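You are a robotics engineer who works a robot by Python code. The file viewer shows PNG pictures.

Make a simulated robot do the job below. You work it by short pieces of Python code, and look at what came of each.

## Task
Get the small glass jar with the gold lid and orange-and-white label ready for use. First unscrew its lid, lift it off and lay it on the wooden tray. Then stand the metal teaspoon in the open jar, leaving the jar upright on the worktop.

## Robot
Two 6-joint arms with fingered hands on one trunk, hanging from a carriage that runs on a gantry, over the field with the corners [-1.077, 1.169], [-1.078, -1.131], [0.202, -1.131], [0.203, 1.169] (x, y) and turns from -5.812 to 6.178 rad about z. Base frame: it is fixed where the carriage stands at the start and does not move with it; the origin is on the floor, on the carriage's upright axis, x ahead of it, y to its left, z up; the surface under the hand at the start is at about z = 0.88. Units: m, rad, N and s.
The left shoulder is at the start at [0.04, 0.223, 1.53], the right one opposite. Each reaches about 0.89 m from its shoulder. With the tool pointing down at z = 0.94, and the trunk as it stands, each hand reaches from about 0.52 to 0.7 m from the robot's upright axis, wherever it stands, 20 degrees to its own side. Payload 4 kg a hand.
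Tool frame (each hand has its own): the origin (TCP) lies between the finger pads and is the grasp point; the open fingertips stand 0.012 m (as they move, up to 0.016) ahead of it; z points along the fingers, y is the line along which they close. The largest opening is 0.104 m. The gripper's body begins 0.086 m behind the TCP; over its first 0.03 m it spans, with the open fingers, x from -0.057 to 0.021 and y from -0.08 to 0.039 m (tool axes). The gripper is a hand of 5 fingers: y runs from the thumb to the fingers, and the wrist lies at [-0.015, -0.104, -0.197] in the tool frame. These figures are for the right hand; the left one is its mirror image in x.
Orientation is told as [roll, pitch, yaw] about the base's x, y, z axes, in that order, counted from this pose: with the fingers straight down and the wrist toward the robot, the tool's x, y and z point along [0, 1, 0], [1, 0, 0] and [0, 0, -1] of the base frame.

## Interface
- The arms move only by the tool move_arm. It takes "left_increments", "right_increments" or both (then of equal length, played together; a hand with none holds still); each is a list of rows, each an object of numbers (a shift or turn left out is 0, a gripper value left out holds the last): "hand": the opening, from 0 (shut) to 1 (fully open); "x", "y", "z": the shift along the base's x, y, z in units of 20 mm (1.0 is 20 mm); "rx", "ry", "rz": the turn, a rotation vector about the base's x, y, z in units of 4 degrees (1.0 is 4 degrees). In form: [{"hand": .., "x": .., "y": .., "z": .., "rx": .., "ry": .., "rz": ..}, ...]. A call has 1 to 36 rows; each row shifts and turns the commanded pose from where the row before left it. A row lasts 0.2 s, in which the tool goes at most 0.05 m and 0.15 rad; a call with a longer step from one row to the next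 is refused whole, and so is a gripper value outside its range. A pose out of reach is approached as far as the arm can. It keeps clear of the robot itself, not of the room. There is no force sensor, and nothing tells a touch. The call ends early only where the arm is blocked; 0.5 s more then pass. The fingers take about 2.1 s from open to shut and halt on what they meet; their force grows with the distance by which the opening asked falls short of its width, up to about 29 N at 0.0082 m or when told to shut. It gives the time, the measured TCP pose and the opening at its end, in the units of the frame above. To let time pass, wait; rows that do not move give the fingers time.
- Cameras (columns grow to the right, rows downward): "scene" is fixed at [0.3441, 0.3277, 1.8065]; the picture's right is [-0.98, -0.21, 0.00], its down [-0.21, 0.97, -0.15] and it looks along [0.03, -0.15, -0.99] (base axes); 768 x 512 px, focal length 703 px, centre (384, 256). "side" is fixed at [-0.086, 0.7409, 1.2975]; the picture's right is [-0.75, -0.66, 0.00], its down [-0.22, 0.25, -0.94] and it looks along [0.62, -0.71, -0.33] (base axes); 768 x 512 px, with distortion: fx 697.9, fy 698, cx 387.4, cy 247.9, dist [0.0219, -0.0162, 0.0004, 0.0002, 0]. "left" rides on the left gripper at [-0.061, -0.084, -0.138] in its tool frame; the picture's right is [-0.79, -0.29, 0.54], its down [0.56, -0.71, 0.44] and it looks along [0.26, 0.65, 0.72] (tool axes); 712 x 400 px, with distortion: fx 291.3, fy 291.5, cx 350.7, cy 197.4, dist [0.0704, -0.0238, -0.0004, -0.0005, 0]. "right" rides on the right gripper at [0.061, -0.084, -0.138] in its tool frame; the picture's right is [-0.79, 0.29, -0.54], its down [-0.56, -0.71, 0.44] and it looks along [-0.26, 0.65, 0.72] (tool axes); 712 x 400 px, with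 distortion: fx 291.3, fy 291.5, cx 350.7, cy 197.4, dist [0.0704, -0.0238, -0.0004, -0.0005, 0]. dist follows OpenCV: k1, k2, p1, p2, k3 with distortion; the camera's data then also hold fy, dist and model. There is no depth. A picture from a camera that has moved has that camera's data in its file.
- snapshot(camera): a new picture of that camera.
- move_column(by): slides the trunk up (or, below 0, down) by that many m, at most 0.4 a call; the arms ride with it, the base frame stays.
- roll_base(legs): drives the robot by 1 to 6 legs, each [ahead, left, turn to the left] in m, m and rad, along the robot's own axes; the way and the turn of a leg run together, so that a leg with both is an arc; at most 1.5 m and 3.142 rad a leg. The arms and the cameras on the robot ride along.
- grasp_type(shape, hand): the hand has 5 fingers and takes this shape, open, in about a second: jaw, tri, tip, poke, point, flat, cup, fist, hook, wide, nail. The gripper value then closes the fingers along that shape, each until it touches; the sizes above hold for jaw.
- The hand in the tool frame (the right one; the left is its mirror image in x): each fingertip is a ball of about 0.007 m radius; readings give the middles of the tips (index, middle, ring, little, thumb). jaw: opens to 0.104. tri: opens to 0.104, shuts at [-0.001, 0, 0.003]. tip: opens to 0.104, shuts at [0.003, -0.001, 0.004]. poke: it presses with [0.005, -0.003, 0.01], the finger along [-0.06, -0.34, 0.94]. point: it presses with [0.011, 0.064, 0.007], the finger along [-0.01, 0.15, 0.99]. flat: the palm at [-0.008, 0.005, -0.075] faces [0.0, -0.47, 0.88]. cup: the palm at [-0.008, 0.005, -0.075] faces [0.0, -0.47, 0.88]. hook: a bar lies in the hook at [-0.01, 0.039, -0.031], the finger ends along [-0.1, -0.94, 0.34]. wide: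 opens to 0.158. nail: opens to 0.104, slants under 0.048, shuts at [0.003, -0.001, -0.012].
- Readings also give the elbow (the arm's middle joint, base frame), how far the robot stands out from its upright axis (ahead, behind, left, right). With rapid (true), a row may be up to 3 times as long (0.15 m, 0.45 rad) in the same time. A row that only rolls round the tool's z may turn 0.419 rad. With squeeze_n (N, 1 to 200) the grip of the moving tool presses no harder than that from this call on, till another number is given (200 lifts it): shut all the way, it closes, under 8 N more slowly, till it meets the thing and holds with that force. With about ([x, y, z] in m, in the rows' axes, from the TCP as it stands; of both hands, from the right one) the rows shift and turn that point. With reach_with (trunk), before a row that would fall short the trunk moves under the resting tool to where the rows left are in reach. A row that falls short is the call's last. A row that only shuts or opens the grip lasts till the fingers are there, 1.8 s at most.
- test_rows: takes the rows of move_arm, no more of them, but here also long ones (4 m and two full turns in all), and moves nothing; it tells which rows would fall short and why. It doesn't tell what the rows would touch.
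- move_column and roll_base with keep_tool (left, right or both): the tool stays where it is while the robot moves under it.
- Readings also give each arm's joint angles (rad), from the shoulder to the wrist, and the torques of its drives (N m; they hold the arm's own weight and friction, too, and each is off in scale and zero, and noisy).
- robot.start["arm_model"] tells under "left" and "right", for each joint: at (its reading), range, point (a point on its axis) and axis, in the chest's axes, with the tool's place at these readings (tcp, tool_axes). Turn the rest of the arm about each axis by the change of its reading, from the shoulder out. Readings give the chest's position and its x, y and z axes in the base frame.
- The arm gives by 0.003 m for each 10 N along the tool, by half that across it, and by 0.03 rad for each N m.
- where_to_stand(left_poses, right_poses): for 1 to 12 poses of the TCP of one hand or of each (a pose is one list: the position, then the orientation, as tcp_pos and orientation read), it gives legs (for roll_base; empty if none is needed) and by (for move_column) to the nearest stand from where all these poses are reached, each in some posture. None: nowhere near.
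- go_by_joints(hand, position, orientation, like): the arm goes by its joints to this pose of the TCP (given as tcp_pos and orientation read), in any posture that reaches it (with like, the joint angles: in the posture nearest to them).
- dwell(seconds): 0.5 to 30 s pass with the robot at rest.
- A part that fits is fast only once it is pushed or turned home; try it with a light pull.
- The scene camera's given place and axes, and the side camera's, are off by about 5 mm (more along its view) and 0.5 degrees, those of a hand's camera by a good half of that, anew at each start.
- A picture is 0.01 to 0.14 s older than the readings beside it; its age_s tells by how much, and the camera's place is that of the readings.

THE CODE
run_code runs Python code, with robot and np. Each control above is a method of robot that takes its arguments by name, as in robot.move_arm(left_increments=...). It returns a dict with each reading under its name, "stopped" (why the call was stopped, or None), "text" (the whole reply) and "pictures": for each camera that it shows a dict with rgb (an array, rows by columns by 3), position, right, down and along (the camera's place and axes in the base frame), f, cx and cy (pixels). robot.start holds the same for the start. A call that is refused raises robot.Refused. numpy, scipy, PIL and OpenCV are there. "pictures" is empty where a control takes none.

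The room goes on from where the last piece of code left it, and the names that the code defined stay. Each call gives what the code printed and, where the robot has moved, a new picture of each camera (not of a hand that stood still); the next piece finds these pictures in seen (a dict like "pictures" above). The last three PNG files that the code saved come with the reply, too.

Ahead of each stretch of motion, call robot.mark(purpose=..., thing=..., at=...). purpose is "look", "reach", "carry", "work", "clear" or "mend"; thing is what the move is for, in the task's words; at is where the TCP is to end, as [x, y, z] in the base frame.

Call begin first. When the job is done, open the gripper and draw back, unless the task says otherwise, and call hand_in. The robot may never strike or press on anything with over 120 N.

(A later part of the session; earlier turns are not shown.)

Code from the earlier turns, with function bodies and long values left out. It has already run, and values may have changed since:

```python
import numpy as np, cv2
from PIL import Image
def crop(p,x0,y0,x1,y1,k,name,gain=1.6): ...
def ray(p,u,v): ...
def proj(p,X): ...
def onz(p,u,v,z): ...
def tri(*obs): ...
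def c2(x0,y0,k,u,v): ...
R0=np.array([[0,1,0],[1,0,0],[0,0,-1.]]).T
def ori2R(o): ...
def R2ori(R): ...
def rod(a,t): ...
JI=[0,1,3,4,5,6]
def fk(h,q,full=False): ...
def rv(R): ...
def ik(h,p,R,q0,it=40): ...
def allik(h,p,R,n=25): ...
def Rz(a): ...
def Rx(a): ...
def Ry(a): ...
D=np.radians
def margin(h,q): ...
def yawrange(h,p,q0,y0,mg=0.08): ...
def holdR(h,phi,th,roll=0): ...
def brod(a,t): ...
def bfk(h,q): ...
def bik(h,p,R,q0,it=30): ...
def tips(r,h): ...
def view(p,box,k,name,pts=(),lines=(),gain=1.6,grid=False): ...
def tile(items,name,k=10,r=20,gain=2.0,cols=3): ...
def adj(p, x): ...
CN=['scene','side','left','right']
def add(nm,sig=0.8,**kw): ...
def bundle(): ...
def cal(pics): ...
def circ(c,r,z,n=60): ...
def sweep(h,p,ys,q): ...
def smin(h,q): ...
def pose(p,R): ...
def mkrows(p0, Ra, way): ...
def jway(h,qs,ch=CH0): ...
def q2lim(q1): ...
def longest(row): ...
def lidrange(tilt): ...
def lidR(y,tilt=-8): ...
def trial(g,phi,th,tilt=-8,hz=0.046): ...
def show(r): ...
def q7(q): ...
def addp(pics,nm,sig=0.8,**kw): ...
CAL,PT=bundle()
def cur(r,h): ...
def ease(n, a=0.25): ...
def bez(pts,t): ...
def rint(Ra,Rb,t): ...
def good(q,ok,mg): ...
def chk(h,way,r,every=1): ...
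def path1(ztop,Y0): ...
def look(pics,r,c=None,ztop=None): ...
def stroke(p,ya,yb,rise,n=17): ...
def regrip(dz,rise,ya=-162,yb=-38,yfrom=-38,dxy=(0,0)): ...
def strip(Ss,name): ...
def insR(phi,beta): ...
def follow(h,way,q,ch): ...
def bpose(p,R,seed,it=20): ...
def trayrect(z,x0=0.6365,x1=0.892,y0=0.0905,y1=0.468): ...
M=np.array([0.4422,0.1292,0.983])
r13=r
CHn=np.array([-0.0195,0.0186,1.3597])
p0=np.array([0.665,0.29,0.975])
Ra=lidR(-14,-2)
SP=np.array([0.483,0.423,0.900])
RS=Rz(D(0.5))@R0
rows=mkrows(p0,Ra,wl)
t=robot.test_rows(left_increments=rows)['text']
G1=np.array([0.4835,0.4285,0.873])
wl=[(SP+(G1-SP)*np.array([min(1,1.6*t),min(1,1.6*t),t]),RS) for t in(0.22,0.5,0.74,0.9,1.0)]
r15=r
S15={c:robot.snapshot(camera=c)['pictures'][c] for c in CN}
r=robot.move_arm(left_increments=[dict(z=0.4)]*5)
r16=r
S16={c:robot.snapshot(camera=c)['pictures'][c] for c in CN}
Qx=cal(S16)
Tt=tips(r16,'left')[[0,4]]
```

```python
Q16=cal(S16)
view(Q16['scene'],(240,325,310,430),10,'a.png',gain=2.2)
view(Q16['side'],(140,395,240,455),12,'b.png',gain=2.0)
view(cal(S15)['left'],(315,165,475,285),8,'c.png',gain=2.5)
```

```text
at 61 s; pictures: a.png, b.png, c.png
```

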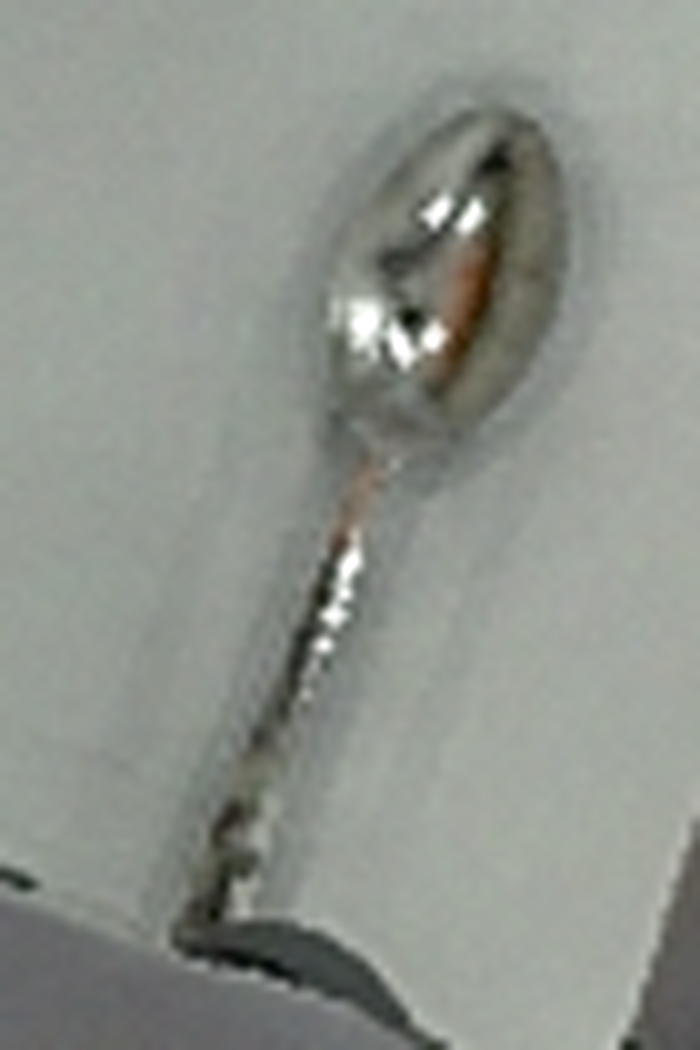

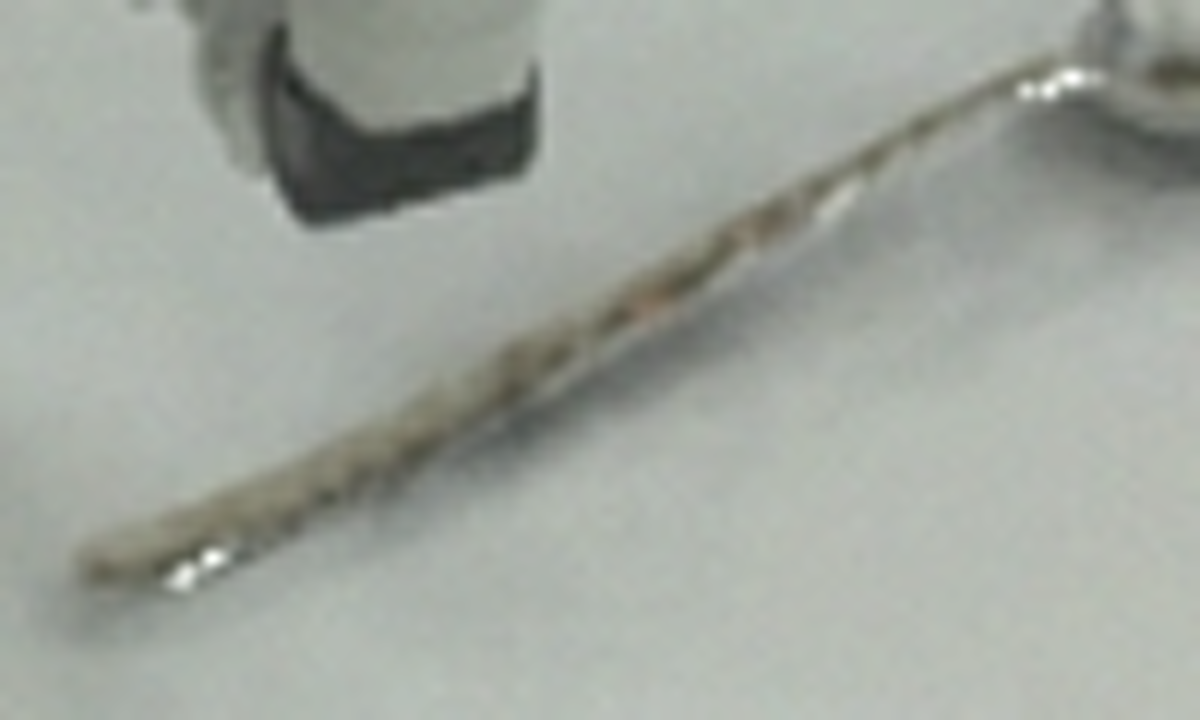

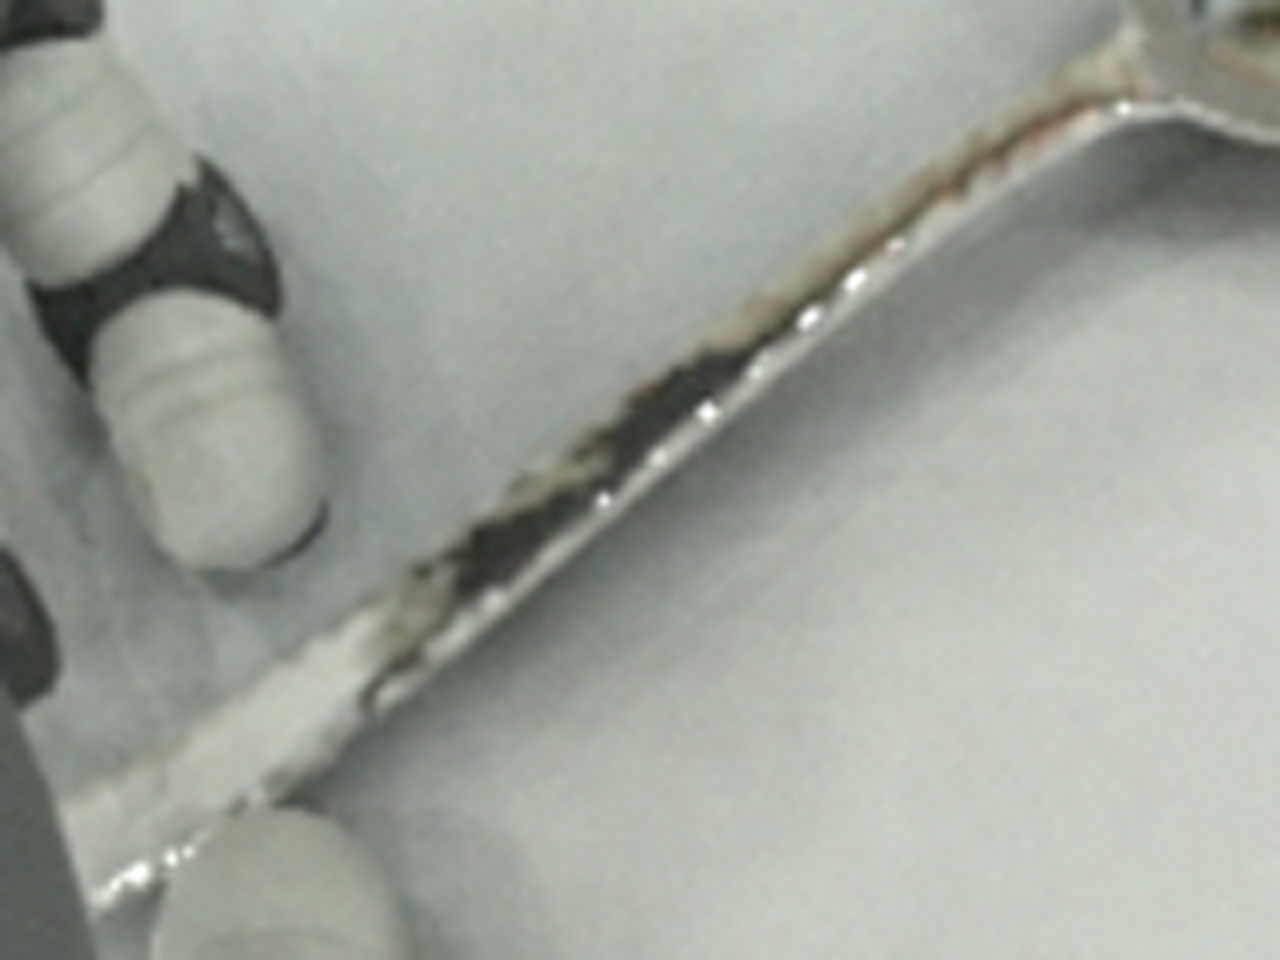

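```python
tipn,e1=tri((Q16['scene'],*c2(240,325,10,512,108)),(Q16['side'],*c2(100,330,6,1000,342)),(Q16['left'],*c2(280,90,4,1236,378)))
neck,e2=tri((Q16['scene'],*c2(240,325,10,385,452)),(Q16['side'],*c2(140,395,12,1075,66)),(Q16['left'],*c2(280,90,4,835,535)))
print(tipn,e1,neck,e2)
endn=onz(Q16['side'],*c2(140,395,12,80,570),0.8817);print('end',endn,'length',np.linalg.norm(endn-tipn))
d=(tipn-endn)[:2];d/=np.linalg.norm(d);print('dir',d,np.degrees(np.arctan2(d[0],-d[1])))
def onplane(p,u,v,a,d):
    o,rr=ray(p,u,v);nrm=np.array([d[1],-d[0],0]);X=o+rr*((a-o)@nrm)/(rr@nrm);return np.array([(X-a)[:2]@d,X[2]])
print('side',[onplane(Q16['side'],*c2(140,395,12,u,v),endn,d) for u,v in[(200,540),(300,492),(400,445),(500,390),(600,330),(700,270),(800,208),(900,145),(1000,90)]])
print('left',[onplane(Q16['left'],*c2(280,90,4,u,v),endn,d) for u,v in[(335,773),(420,737),(500,692),(600,645),(700,598),(780,557)]])
d0=(PT['stip']-PT['send'])[:2];d0/=np.linalg.norm(d0);Q15=cal(S15)
print('left15',[onplane(Q15['left'],*c2(315,165,8,u,v),PT['send'],d0) for u,v in[(85,850),(200,790),(300,715),(400,630),(520,535),(660,420),(800,305),(940,190)]])
a=onz(Q15['left'],*c2(315,165,8,270,672),0.882);b=onz(Q15['left'],*c2(315,165,8,335,755),0.882);print('edges',a,b)
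```

```text
[0.4647 0.3102 0.8898] [0.0013, 0.0008, 0.0019] [0.4702 0.3563 0.8921] [0.0009, 0.0007, 0.0015]
end [0.4848 0.4475 0.8817] length 0.1389639866848191
dir [-0.1447 -0.9895] -8.319028358001122
side [array([0.0101, 0.88  ]), array([0.0189, 0.8807]), array([0.0279, 0.8814]), array([0.037 , 0.8828]), array([0.0463, 0.8847]), array([0.0558, 0.8866]), array([0.0654, 0.8888]), array([0.0752, 0.8911]), array([0.0851, 0.8927])]
left [array([0.0046, 0.8738]), array([0.0217, 0.8744]), array([0.0386, 0.879 ]), array([0.0565, 0.8812]), array([0.0728, 0.8834]), array([0.0851, 0.8861])]
left15 [array([0.0055, 0.8816]), array([0.0148, 0.8801]), array([0.0245, 0.8812]), array([0.0344, 0.8834]), array([0.0454, 0.8851]), array([0.0577, 0.8875]), array([0.0692, 0.8898]), array([0.08  , 0.8919])]
edges [0.4868 0.425  0.882 ] [0.4784 0.4224 0.882 ]
at 61 s; pictures: none, as the robot has not moved
```

```python
p0=np.array([0.4835,0.4280,0.9122]);G2=np.array([0.4795,0.4118,0.8705]);RS2=Rz(D(2))@R0
robot.mark(purpose='mend',thing='metal teaspoon',at=[float(v) for v in G2])
wl=[(bez([p0,np.r_[G2[:2],0.912],np.r_[G2[:2],0.90],G2],t),rint(RS,RS2,min(1,2*t)),0.2) for t in(0.1,0.25,0.42,0.58,0.72,0.84,0.92,0.97,1.0)]
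r=robot.move_arm(left_increments=mkrows(p0,RS,wl));show(r);r17=r
S17={c:robot.snapshot(camera=c)['pictures'][c] for c in CN};Qx=cal(S17)
Tt=tips(r17,'left')[[0,4]];print(Tt)
view(Qx['side'],(120,370,260,470),8,'a.png',[Tt],gain=2.2)
view(Qx['left'],(280,170,460,330),6,'b.png',[Tt,Tt.mean(0)-[0,0,0.003]],gain=2.5)
```

```text
t 63.3
stopped None
left_tcp_pos [0.4809, 0.4112, 0.8734]
left_orientation [0.0, -0.008, 0.029]
left_width 0.0197
left_fingertips [[-0.0074, 0.016, -0.0123], [0.0098, -0.004, -0.0469], [0.0261, -0.007, -0.0563], [0.0418, -0.0101, -0.0623], [-0.0001, -0.019, -0.0148]]
left_joint angles [0.035, 0.375, 0.0, 1.723, 0.321, -1.094, 0.094]
left_joint torques [7.46, 6.4, -0.35, 3.44, -0.32, 0.34, -0.07]
right_tcp_pos [0.4691, -0.0801, 0.9998]
right_orientation [1.134, 0.006, -0.092]
right_width 0.1011
right_fingertips [[0.0105, 0.0571, 0.0028], [-0.0098, 0.0592, 0.0036], [-0.031, 0.0584, 0.001], [-0.0552, 0.055, -0.0183], [-0.0001, -0.0602, 0.0017]]
right_joint angles [-0.047, 0.038, 0.0, 2.033, 0.883, -1.07, 0.49]
right_joint torques [8.07, 0.64, 0.37, 8.23, 0.14, 0.91, -0.05]
chest position [-0.0196, 0.0189, 1.3597]
[[0.497  0.4043 0.8858]
 [0.4618 0.4105 0.888 ]]
at 63 s; pictures: scene, left, side, a.png, b.png
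```

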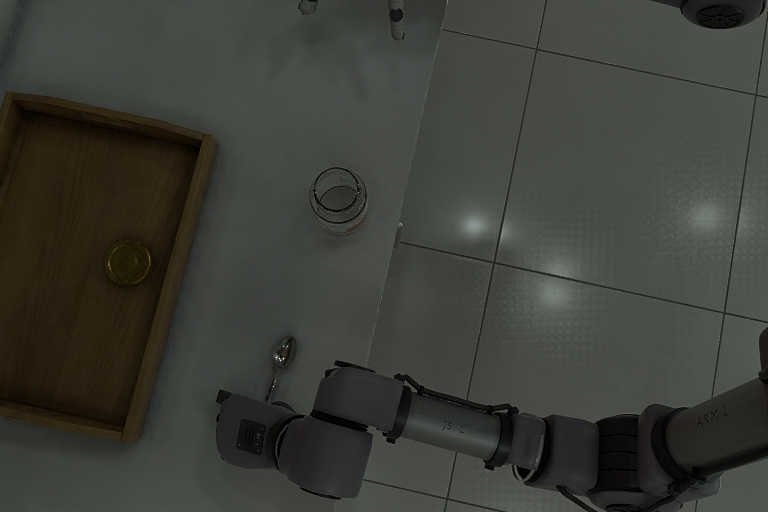

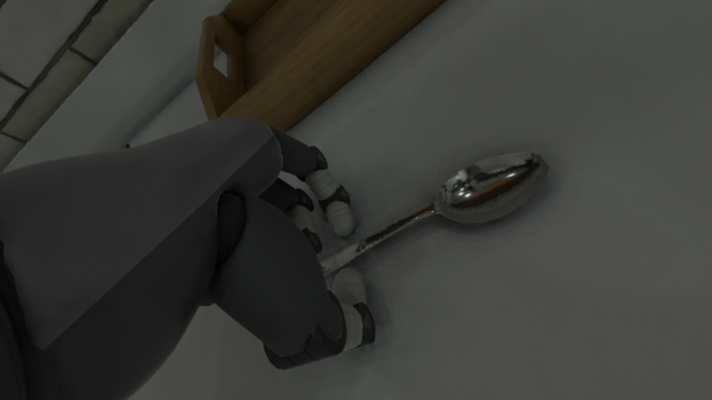

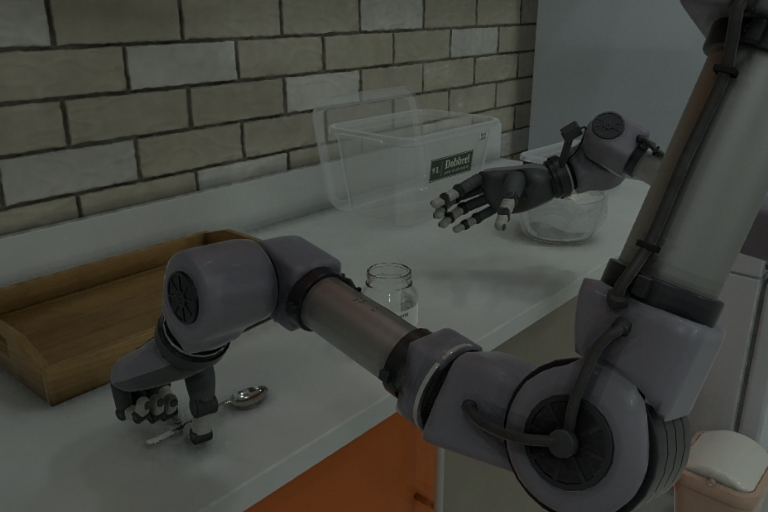

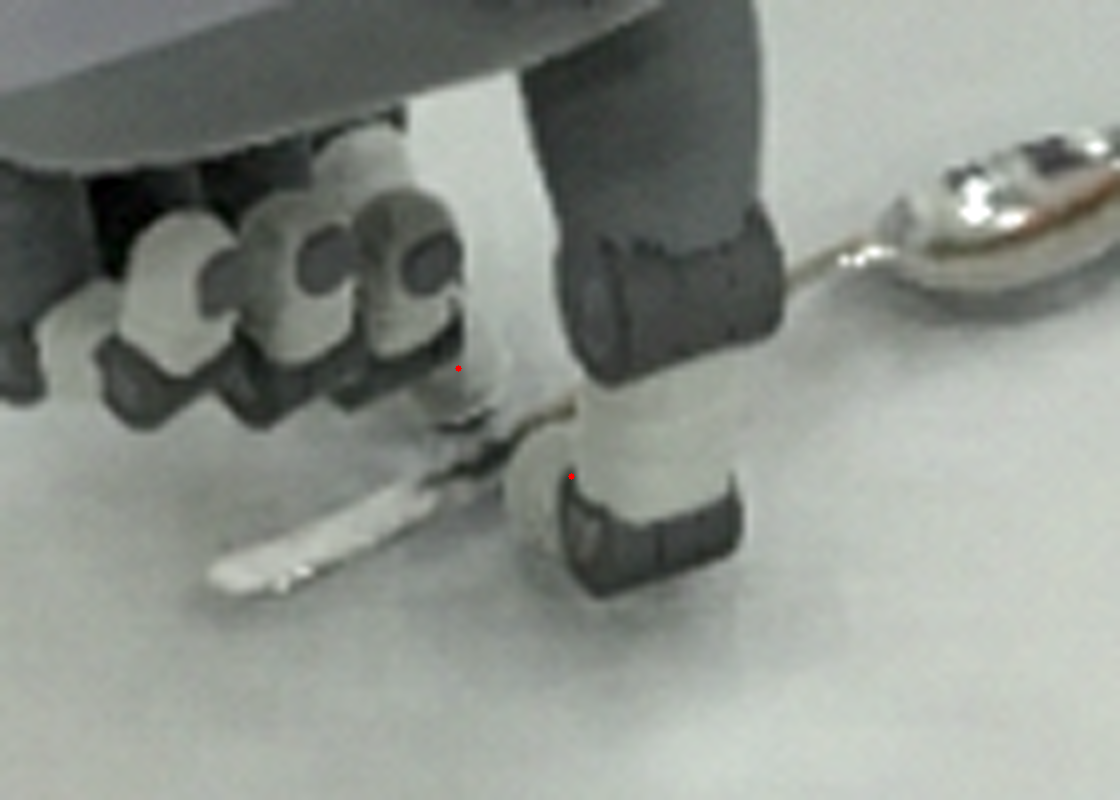

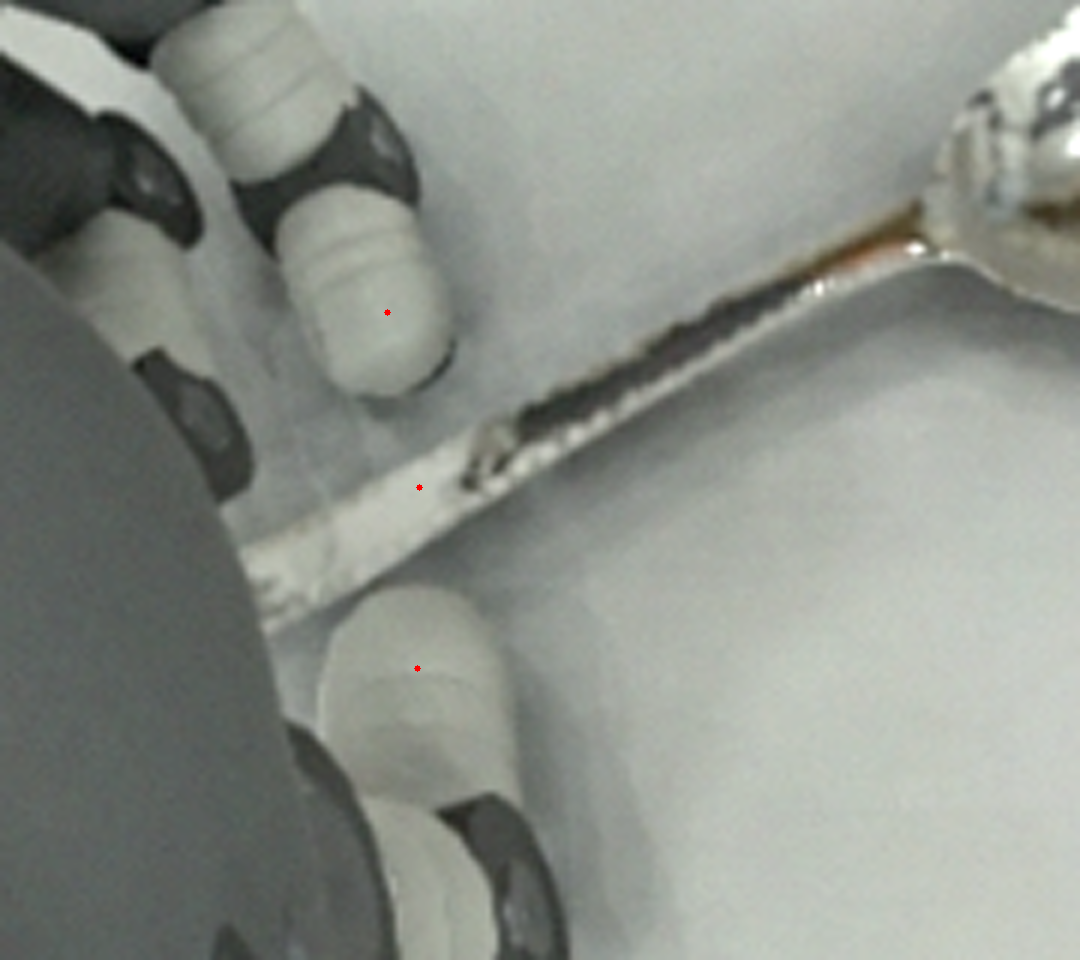

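```python
robot.mark(purpose='mend',thing='metal teaspoon',at=[float(v) for v in G2])
r=robot.move_arm(left_increments=[dict(hand=0.0),dict(z=0),dict(z=0),dict(z=0)],squeeze_n=7);show(r);r18=r
S18={c:robot.snapshot(camera=c)['pictures'][c] for c in CN};Qx=cal(S18)
Tt=tips(r18,'left')[[0,4]];print(Tt)
view(Qx['side'],(130,370,280,470),8,'a.png',[Tt],gain=2.2)
view(Qx['left'],(280,170,460,330),6,'b.png',[Tt],gain=2.5)
```

```text
t 64.6
stopped None
left_tcp_pos [0.4817, 0.412, 0.8731]
left_orientation [-0.002, -0.005, 0.036]
left_width 0.0065
left_fingertips [[-0.0053, 0.0059, -0.0134], [0.0103, -0.0033, -0.0489], [0.026, -0.0064, -0.0574], [0.0423, -0.0099, -0.0629], [-0.0013, -0.0122, -0.0142]]
left_joint angles [0.038, 0.37, 0.0, 1.717, 0.316, -1.098, 0.101]
left_joint torques [6.65, 6.25, -0.41, 4.36, -0.37, 0.13, 0.0]
right_tcp_pos [0.4695, -0.0801, 0.9999]
right_orientation [1.134, 0.006, -0.092]
right_width 0.1011
right_fingertips [[0.0105, 0.0571, 0.0028], [-0.0098, 0.0592, 0.0036], [-0.031, 0.0584, 0.001], [-0.0552, 0.055, -0.0183], [-0.0001, -0.0602, 0.0017]]
right_joint angles [-0.047, 0.038, 0.0, 2.035, 0.881, -1.07, 0.49]
right_joint torques [8.75, 0.09, 0.67, 8.55, 0.16, 0.76, 0.03]
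chest position [-0.0193, 0.0189, 1.3595]
[[0.4877 0.4069 0.8865]
 [0.4695 0.4103 0.8872]]
at 65 s; pictures: scene, left, side, a.png, b.png
```

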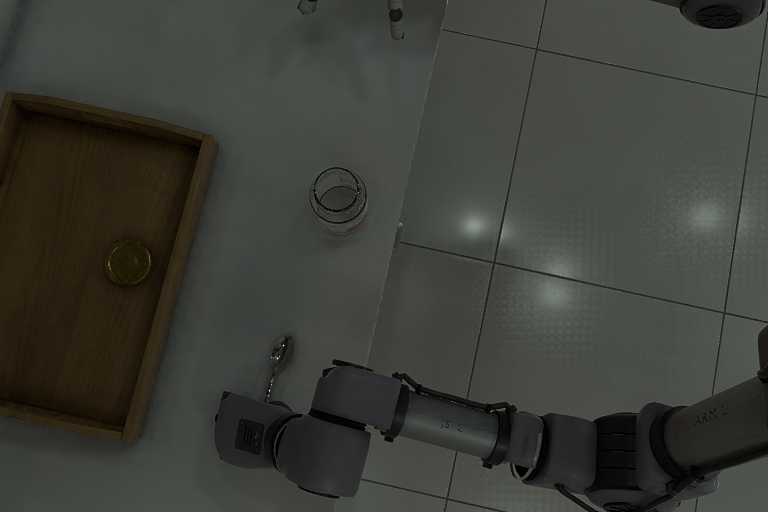

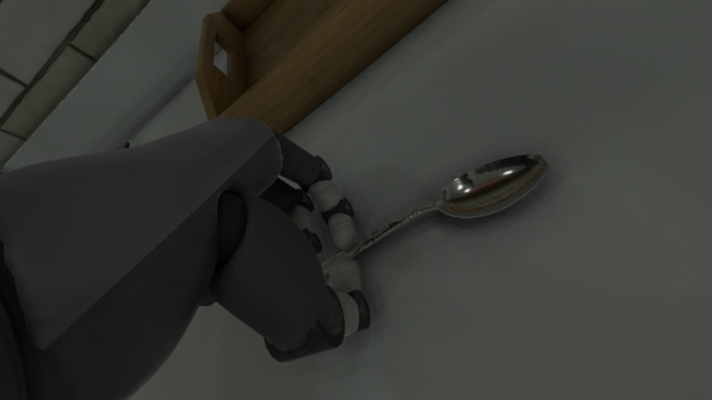

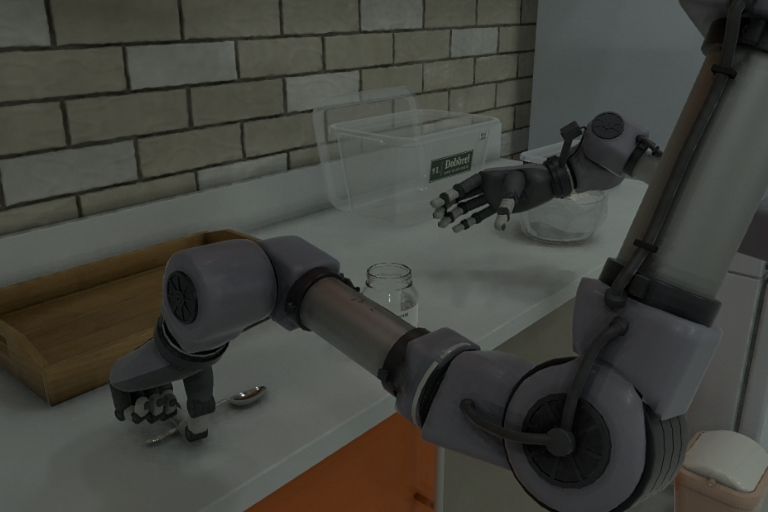

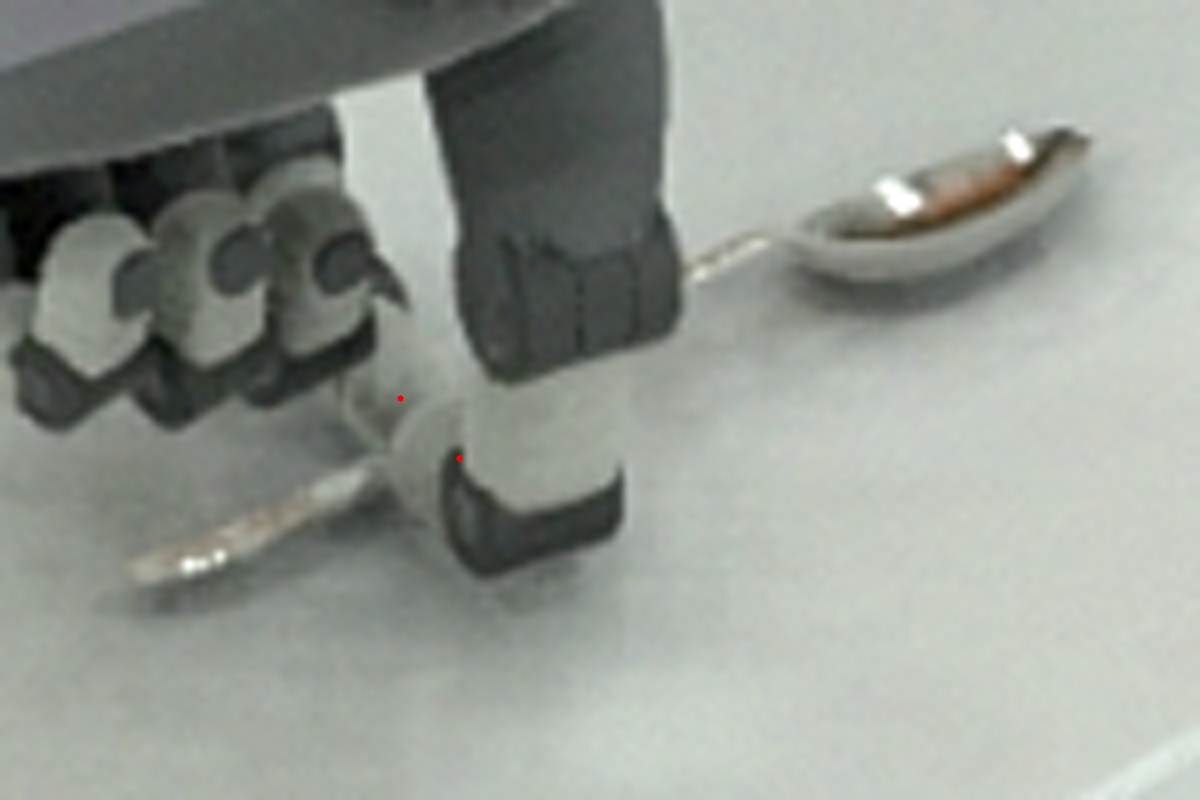

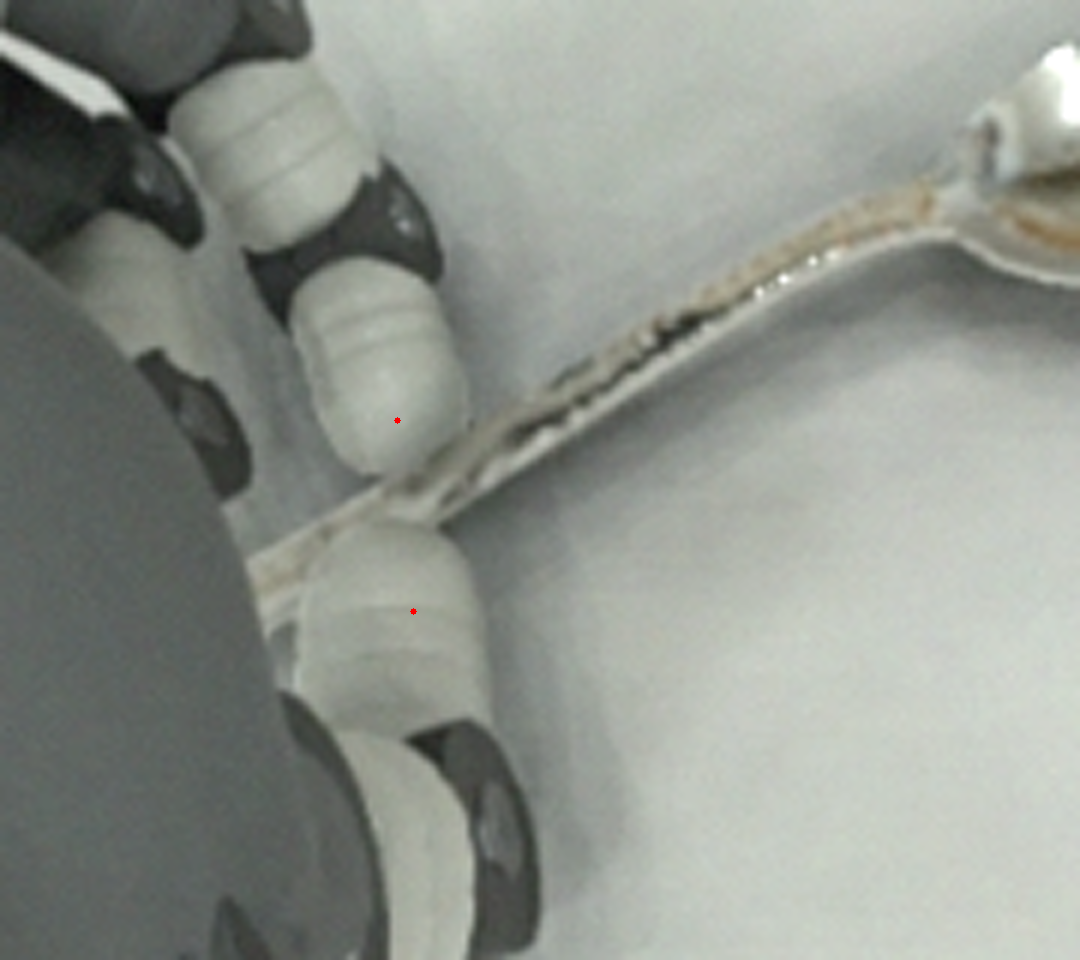

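```python
robot.mark(purpose='carry',thing='metal teaspoon into the jar',at=[0.443,0.13,0.995])
r=robot.move_arm(left_increments=[dict(z=0.25)]+[dict(z=0.4)]*4);show(r);r19=r
S19={c:robot.snapshot(camera=c)['pictures'][c] for c in CN};Qx=cal(S19)
Tt=tips(r19,'left')[[0,4]];print(Tt)
view(Qx['side'],(110,330,290,460),6,'a.png',[Tt],gain=2.2)
view(Qx['left'],(280,110,600,350),4,'b.png',[Tt],gain=2.5)
```

```text
t 66.1
stopped None
left_tcp_pos [0.4803, 0.4113, 0.9073]
left_orientation [0.002, -0.002, 0.036]
left_width 0.0021
left_fingertips [[-0.0055, 0.0054, -0.0121], [0.0098, -0.0032, -0.0564], [0.0274, -0.0052, -0.0636], [0.0427, -0.0074, -0.0678], [0.0002, -0.0096, -0.014]]
left_joint angles [0.042, 0.41, 0.0, 1.813, 0.337, -1.194, 0.141]
left_joint torques [9.12, 8.47, -0.45, 5.66, -0.56, 0.59, 0.04]
right_tcp_pos [0.4692, -0.0806, 0.9999]
right_orientation [1.134, 0.006, -0.092]
right_width 0.1011
right_fingertips [[0.0105, 0.0571, 0.0028], [-0.0098, 0.0592, 0.0036], [-0.031, 0.0584, 0.001], [-0.0552, 0.055, -0.0183], [-0.0001, -0.0602, 0.0017]]
right_joint angles [-0.047, 0.038, 0.0, 2.035, 0.881, -1.07, 0.49]
right_joint torques [8.25, 0.14, 0.48, 8.73, 0.17, 0.8, -0.02]
chest position [-0.0195, 0.0186, 1.3595]
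[[0.4859 0.406  0.9194]
 [0.4707 0.4111 0.9213]]
at 66 s; pictures: scene, left, side, a.png, b.png
```

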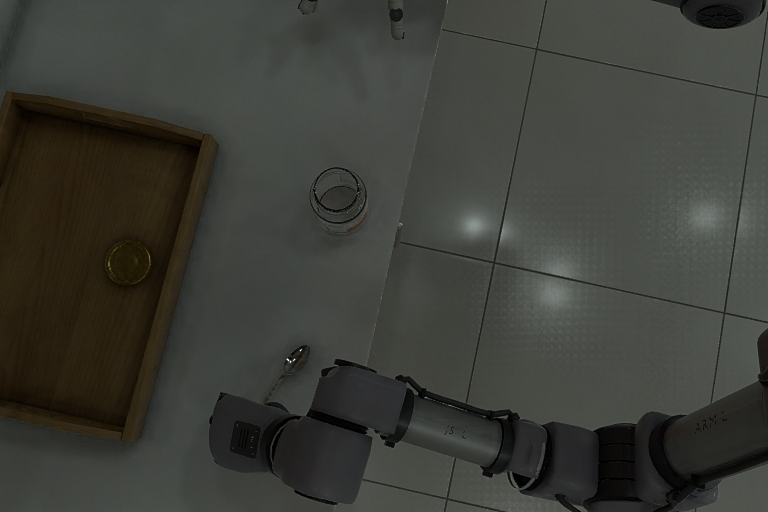

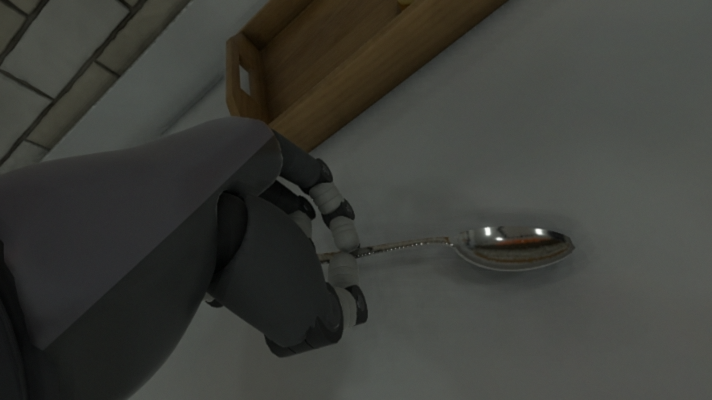

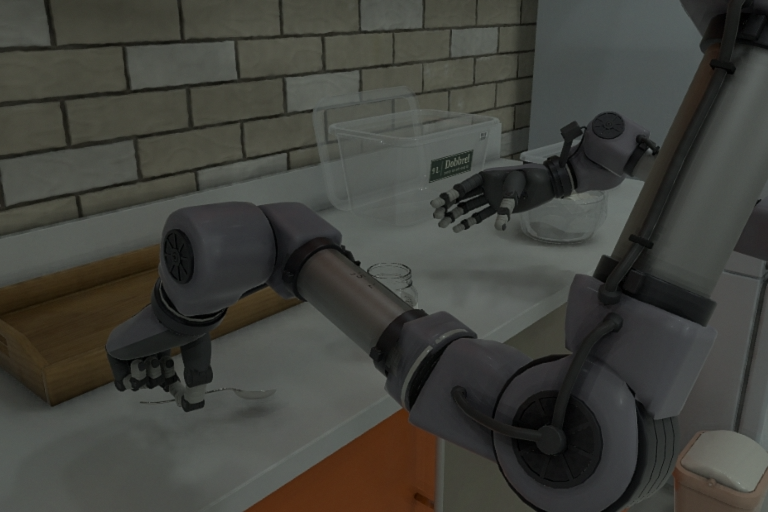

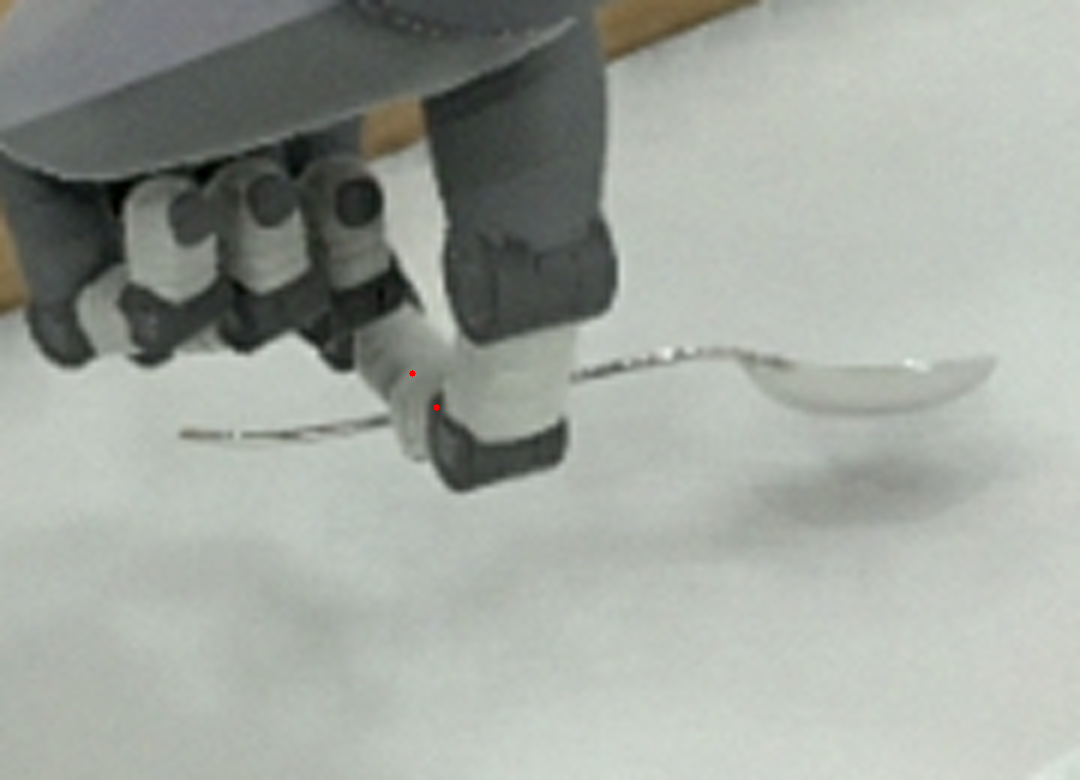

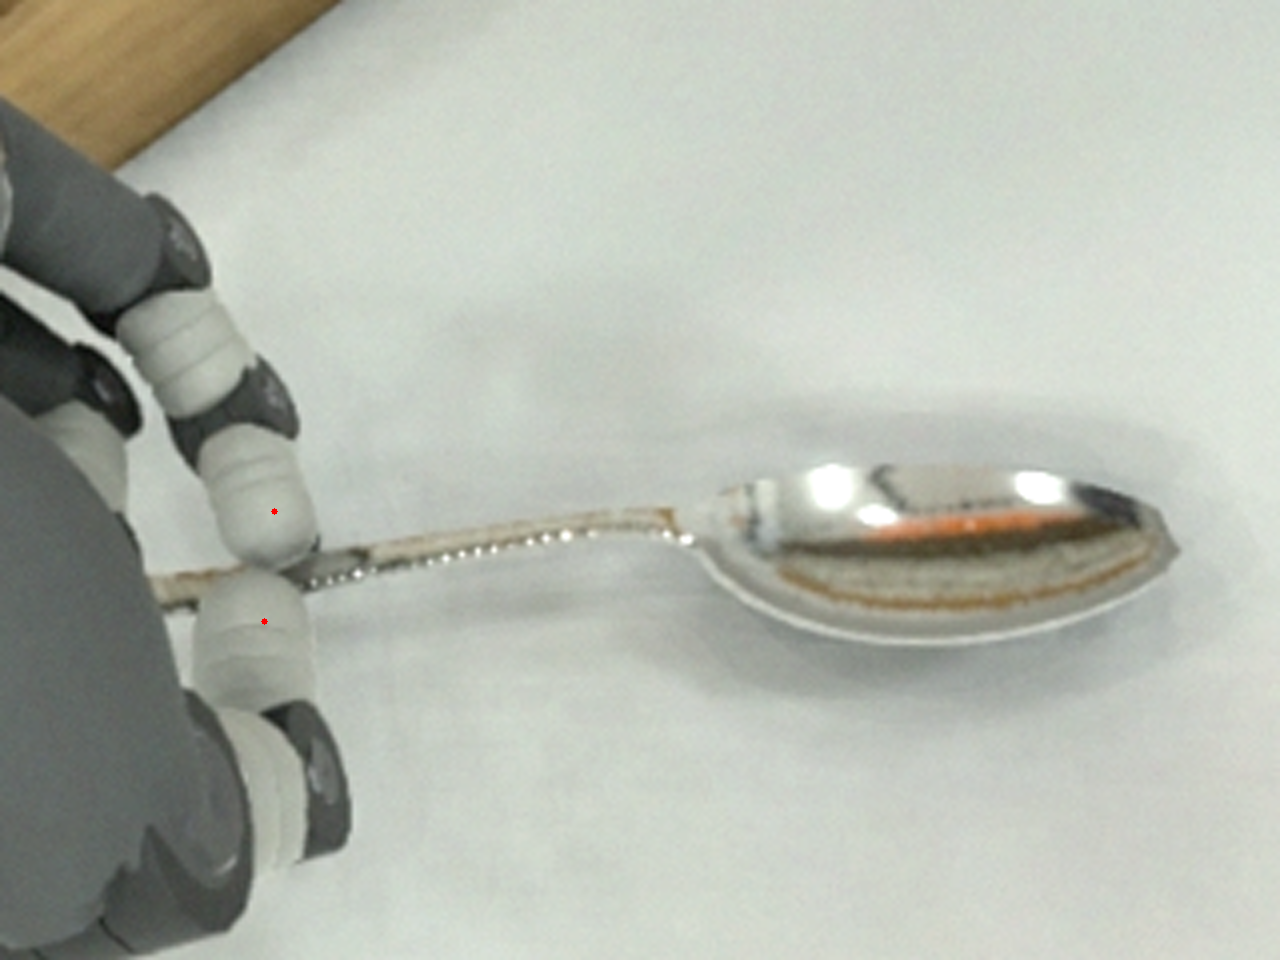

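```python
Q19=cal(S19)
view(Q19['scene'],(255,335,325,410),10,'a.png',gain=2.2)
tp,e=tri((Q19['scene'],307.5,345.5),(Q19['side'],*c2(110,330,6,997,357)),(Q19['left'],*c2(280,110,4,1180,549)))
nk,e2=tri((Q19['side'],*c2(110,330,6,730,353)),(Q19['left'],*c2(280,110,4,685,525)))
p,R=cur(r19,'left')
print('tip',tp,e,'tool',R.T@(tp-p));print('neck',nk,e2,'tool',R.T@(nk-p))
o,rr=ray(Q19['side'],*c2(110,330,6,180,434));o2,r2_=ray(Q19['left'],*c2(280,110,4,160,595))
ts=np.linspace(0.6,0.9,3001);X=o+ts[:,None]*rr;dd=np.abs(np.linalg.norm(X-tp,axis=1)-0.1395)
for i in np.where((dd[1:-1]<dd[:-2])&(dd[1:-1]<dd[2:]))[0]:print('end?',X[i+1],dd[i+1],R.T@(X[i+1]-p))
```

```text
tip [0.4392 0.3187 0.9006] [0.0015, 0.0008, 0.0018] tool [-0.091  -0.0444  0.0064]
neck [0.4594 0.3598 0.9125] [0.0006, 0.0006] tool [-0.0507 -0.0228 -0.0054]
end? [0.4891 0.4466 0.9253] 2.676274759333408e-06 [ 0.035   0.0101 -0.0179]
end? [0.5257 0.4282 0.9017] 4.80530981042393e-06 [0.0152 0.046  0.0057]
at 66 s; pictures: a.png
```

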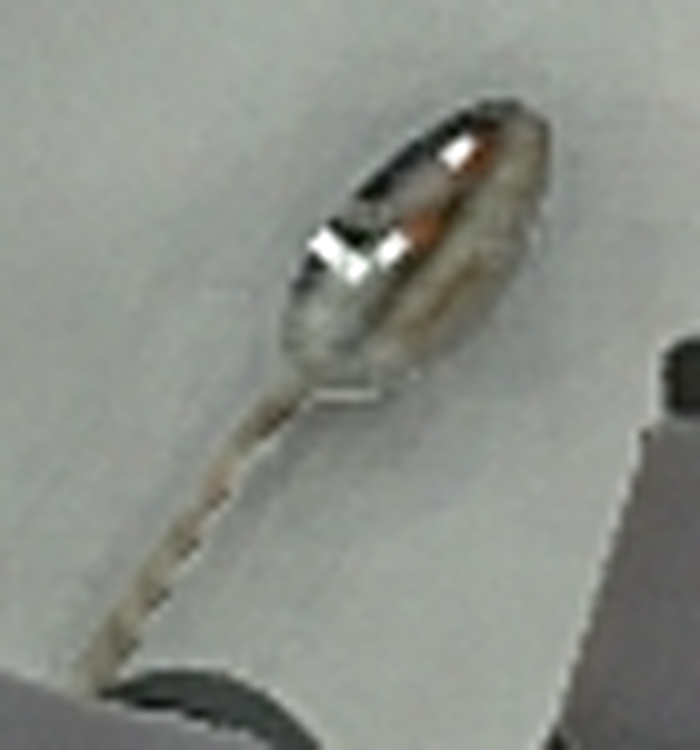

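```python
TIP=np.array([-0.091,-0.0444,0.0064]);END=np.array([0.035,0.0101,-0.0179]);NECK=np.array([-0.0507,-0.0228,-0.0054])
dT=(TIP-END)/np.linalg.norm(TIP-END)
TH_=[([0,-0.0096,-0.014],0.008),([0,-0.031,-0.019],0.0105),([-0.001,-0.045,-0.047],0.0135),([-0.005,-0.04,-0.09],0.018)]
IX_=[([-0.0055,0.0054,-0.012],0.007),([-0.007,0.022,-0.02],0.0085),([-0.009,0.037,-0.036],0.0095),([-0.012,0.025,-0.082],0.012)]
W=np.array([c for c,_ in TH_+IX_])@R.T+p
a=view(Q19['side'],(130,320,250,430),5,None,[W],gain=2.2);b=view(Q19['left'],(200,110,420,385),2,None,[W],gain=2.5)
Image.fromarray(np.hstack([a,b])).save('a.png')
def align(a,b):
    v=np.cross(a,b);s_=np.linalg.norm(v);return rod(v/s_,np.arctan2(s_,a@b))
def insR2(phi,ly,lz):
    # tool's 'down' = spoon direction leaned by ly (toward tool +y) and lz (toward tool +z), degrees
    dn=dT+np.tan(D(ly))*np.array([0,1,0])+np.tan(D(lz))*np.array([0,0,1]);dn/=np.linalg.norm(dn)
    Rr=align(dn,np.array([0,0,-1.]));z=Rr[:,2]
    return Rz(D(phi)-np.arctan2(z[1],z[0]))@Rr
CAM=np.array([-0.061,-0.084,-0.138])
for ly,lz in[(0,0),(8,6),(12,0),(5,12)]:
  for phi in(-60,-45,-30,-15,0,15):
    Rr=insR2(phi,ly,lz);mid=(TIP*0.6+END*0.4)
    off=Rr@mid;P1=np.array([M[0]-off[0],M[1]-off[1],0.90-(Rr@TIP)[2]])
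    p0=np.array([0.4795,0.4118,0.9075]);P0=P1+[0,0,0.105]
    way=[(bez([p0,p0+[0,0,0.17],P0+[0,0.08,0.02],P0],t),rint(RS2,Rr,t)) for t in np.linspace(0,1,15)]+[(P0+(P1-P0)*t,Rr) for t in(.33,.66,1)]
    ok,w,qs=follow('left',way,np.array(r19['left_joint angles'])[JI],CHn)
    if ok:
        pts=fk('left',qs[-1],True)[2]+CHn
        print(ly,lz,phi,w,np.round(qs[-1],2),'elbow',np.round(pts[2],2),'wrist',np.round(pts[4],3),'cam',np.round(P1+Rr@CAM,3))
    else: print(ly,lz,phi,'no',len(qs))
```

```text
0 0 -60 {'mg': 0.27, 'body': 0.48, 'q4': 1.57, 'smin': 0.03, 'jump': 0.47} [ 0.19  0.28  1.57  1.96 -1.62 -2.52] elbow [0.11 0.34 1.04] wrist [0.432 0.34  1.008] cam [0.414 0.275 0.937]
0 0 -45 {'mg': 0.18, 'body': 0.5, 'q4': 1.77, 'smin': 0.04, 'jump': 0.32} [ 0.02  0.3   1.77  1.92 -1.3  -2.51] elbow [0.06 0.34 1.03] wrist [0.378 0.331 1.008] cam [0.377 0.262 0.937]
0 0 -30 {'mg': 0.11, 'body': 0.45, 'q4': 1.81, 'smin': 0.06, 'jump': 0.26} [-0.13  0.25  1.95  1.8  -1.01 -2.49] elbow [0.01 0.33 1.03] wrist [0.328 0.307 1.008] cam [0.345 0.241 0.937]
0 0 -15 {'mg': 0.05, 'body': 0.23, 'q4': 1.81, 'smin': 0.07, 'jump': 0.23} [-0.25  0.11  2.08  1.57 -0.8  -2.45] elbow [-0.04  0.28  1.02] wrist [0.286 0.272 1.008] cam [0.319 0.212 0.937]
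0 0 0 {'mg': 0.03, 'body': -0.15, 'q4': 1.81, 'smin': 0.07, 'jump': 0.25} [-0.34 -0.12  2.15  1.32 -0.66 -2.46] elbow [-0.07  0.2   1.03] wrist [0.254 0.226 1.008] cam [0.302 0.177 0.937]
0 0 15 no 9
8 6 -60 {'mg': 0.26, 'body': 0.45, 'q4': 1.68, 'smin': 0.04, 'jump': 0.34} [ 0.19  0.25  1.68  1.78 -1.66 -2.46] elbow [0.11 0.33 1.04] wrist [0.435 0.329 1.041] cam [0.419 0.277 0.959]
8 6 -45 {'mg': 0.17, 'body': 0.45, 'q4': 1.81, 'smin': 0.06, 'jump': 0.26} [ 0.03  0.26  1.88  1.69 -1.36 -2.4 ] elbow [0.06 0.33 1.03] wrist [0.383 0.321 1.041] cam [0.382 0.266 0.959]
8 6 -30 {'mg': 0.09, 'body': 0.38, 'q4': 1.81, 'smin': 0.07, 'jump': 0.22} [-0.11  0.18  2.03  1.5  -1.12 -2.33] elbow [0.01 0.3  1.02] wrist [0.336 0.299 1.041] cam [0.348 0.245 0.959]
8 6 -15 {'mg': 0.05, 'body': 0.14, 'q4': 1.81, 'smin': 0.07, 'jump': 0.21} [-0.22  0.01  2.14  1.22 -0.96 -2.26] elbow [-0.02  0.24  1.02] wrist [0.296 0.266 1.041] cam [0.321 0.217 0.959]
8 6 0 no 12
8 6 15 no 10
12 0 -60 {'mg': 0.25, 'body': 0.46, 'q4': 1.66, 'smin': 0.03, 'jump': 0.44} [ 0.17  0.27  1.66  1.83 -1.66 -2.62] elbow [0.11 0.33 1.04] wrist [0.429 0.334 1.029] cam [0.422 0.277 0.948]
12 0 -45 {'mg': 0.16, 'body': 0.47, 'q4': 1.81, 'smin': 0.05, 'jump': 0.3} [ 0.01  0.27  1.86  1.75 -1.36 -2.57] elbow [0.05 0.33 1.03] wrist [0.377 0.323 1.029] cam [0.384 0.267 0.948]
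12 0 -30 {'mg': 0.09, 'body': 0.4, 'q4': 1.81, 'smin': 0.07, 'jump': 0.24} [-0.13  0.2   2.02  1.58 -1.1  -2.51] elbow [0.01 0.31 1.02] wrist [0.329 0.3   1.029] cam [0.351 0.247 0.948]
12 0 -15 {'mg': 0.04, 'body': 0.15, 'q4': 1.81, 'smin': 0.07, 'jump': 0.23} [-0.24  0.03  2.13  1.31 -0.93 -2.45] elbow [-0.03  0.25  1.02] wrist [0.289 0.265 1.029] cam [0.323 0.219 0.948]
12 0 0 no 12
12 0 15 no 9
5 12 -60 {'mg': 0.27, 'body': 0.43, 'q4': 1.7, 'smin': 0.05, 'jump': 0.27} [ 0.2   0.23  1.7   1.71 -1.66 -2.33] elbow [0.12 0.32 1.04] wrist [0.44  0.324 1.052] cam [0.417 0.276 0.969]
5 12 -45 {'mg': 0.18, 'body': 0.43, 'q4': 1.81, 'smin': 0.06, 'jump': 0.23} [ 0.05  0.23  1.89  1.61 -1.38 -2.26] elbow [0.07 0.32 1.03] wrist [0.39  0.317 1.052] cam [0.38  0.264 0.969]
5 12 -30 {'mg': 0.11, 'body': 0.35, 'q4': 1.81, 'smin': 0.07, 'jump': 0.2} [-0.08  0.16  2.05  1.41 -1.15 -2.17] elbow [0.02 0.3  1.02] wrist [0.343 0.297 1.052] cam [0.347 0.244 0.969]
5 12 -15 {'mg': 0.06, 'body': 0.12, 'q4': 1.81, 'smin': 0.07, 'jump': 0.2} [-0.19 -0.01  2.15  1.13 -1.   -2.1 ] elbow [-0.02  0.24  1.02] wrist [0.303 0.265 1.052] cam [0.321 0.215 0.969]
5 12 0 no 13
5 12 15 no 10
at 66 s; pictures: a.png
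```

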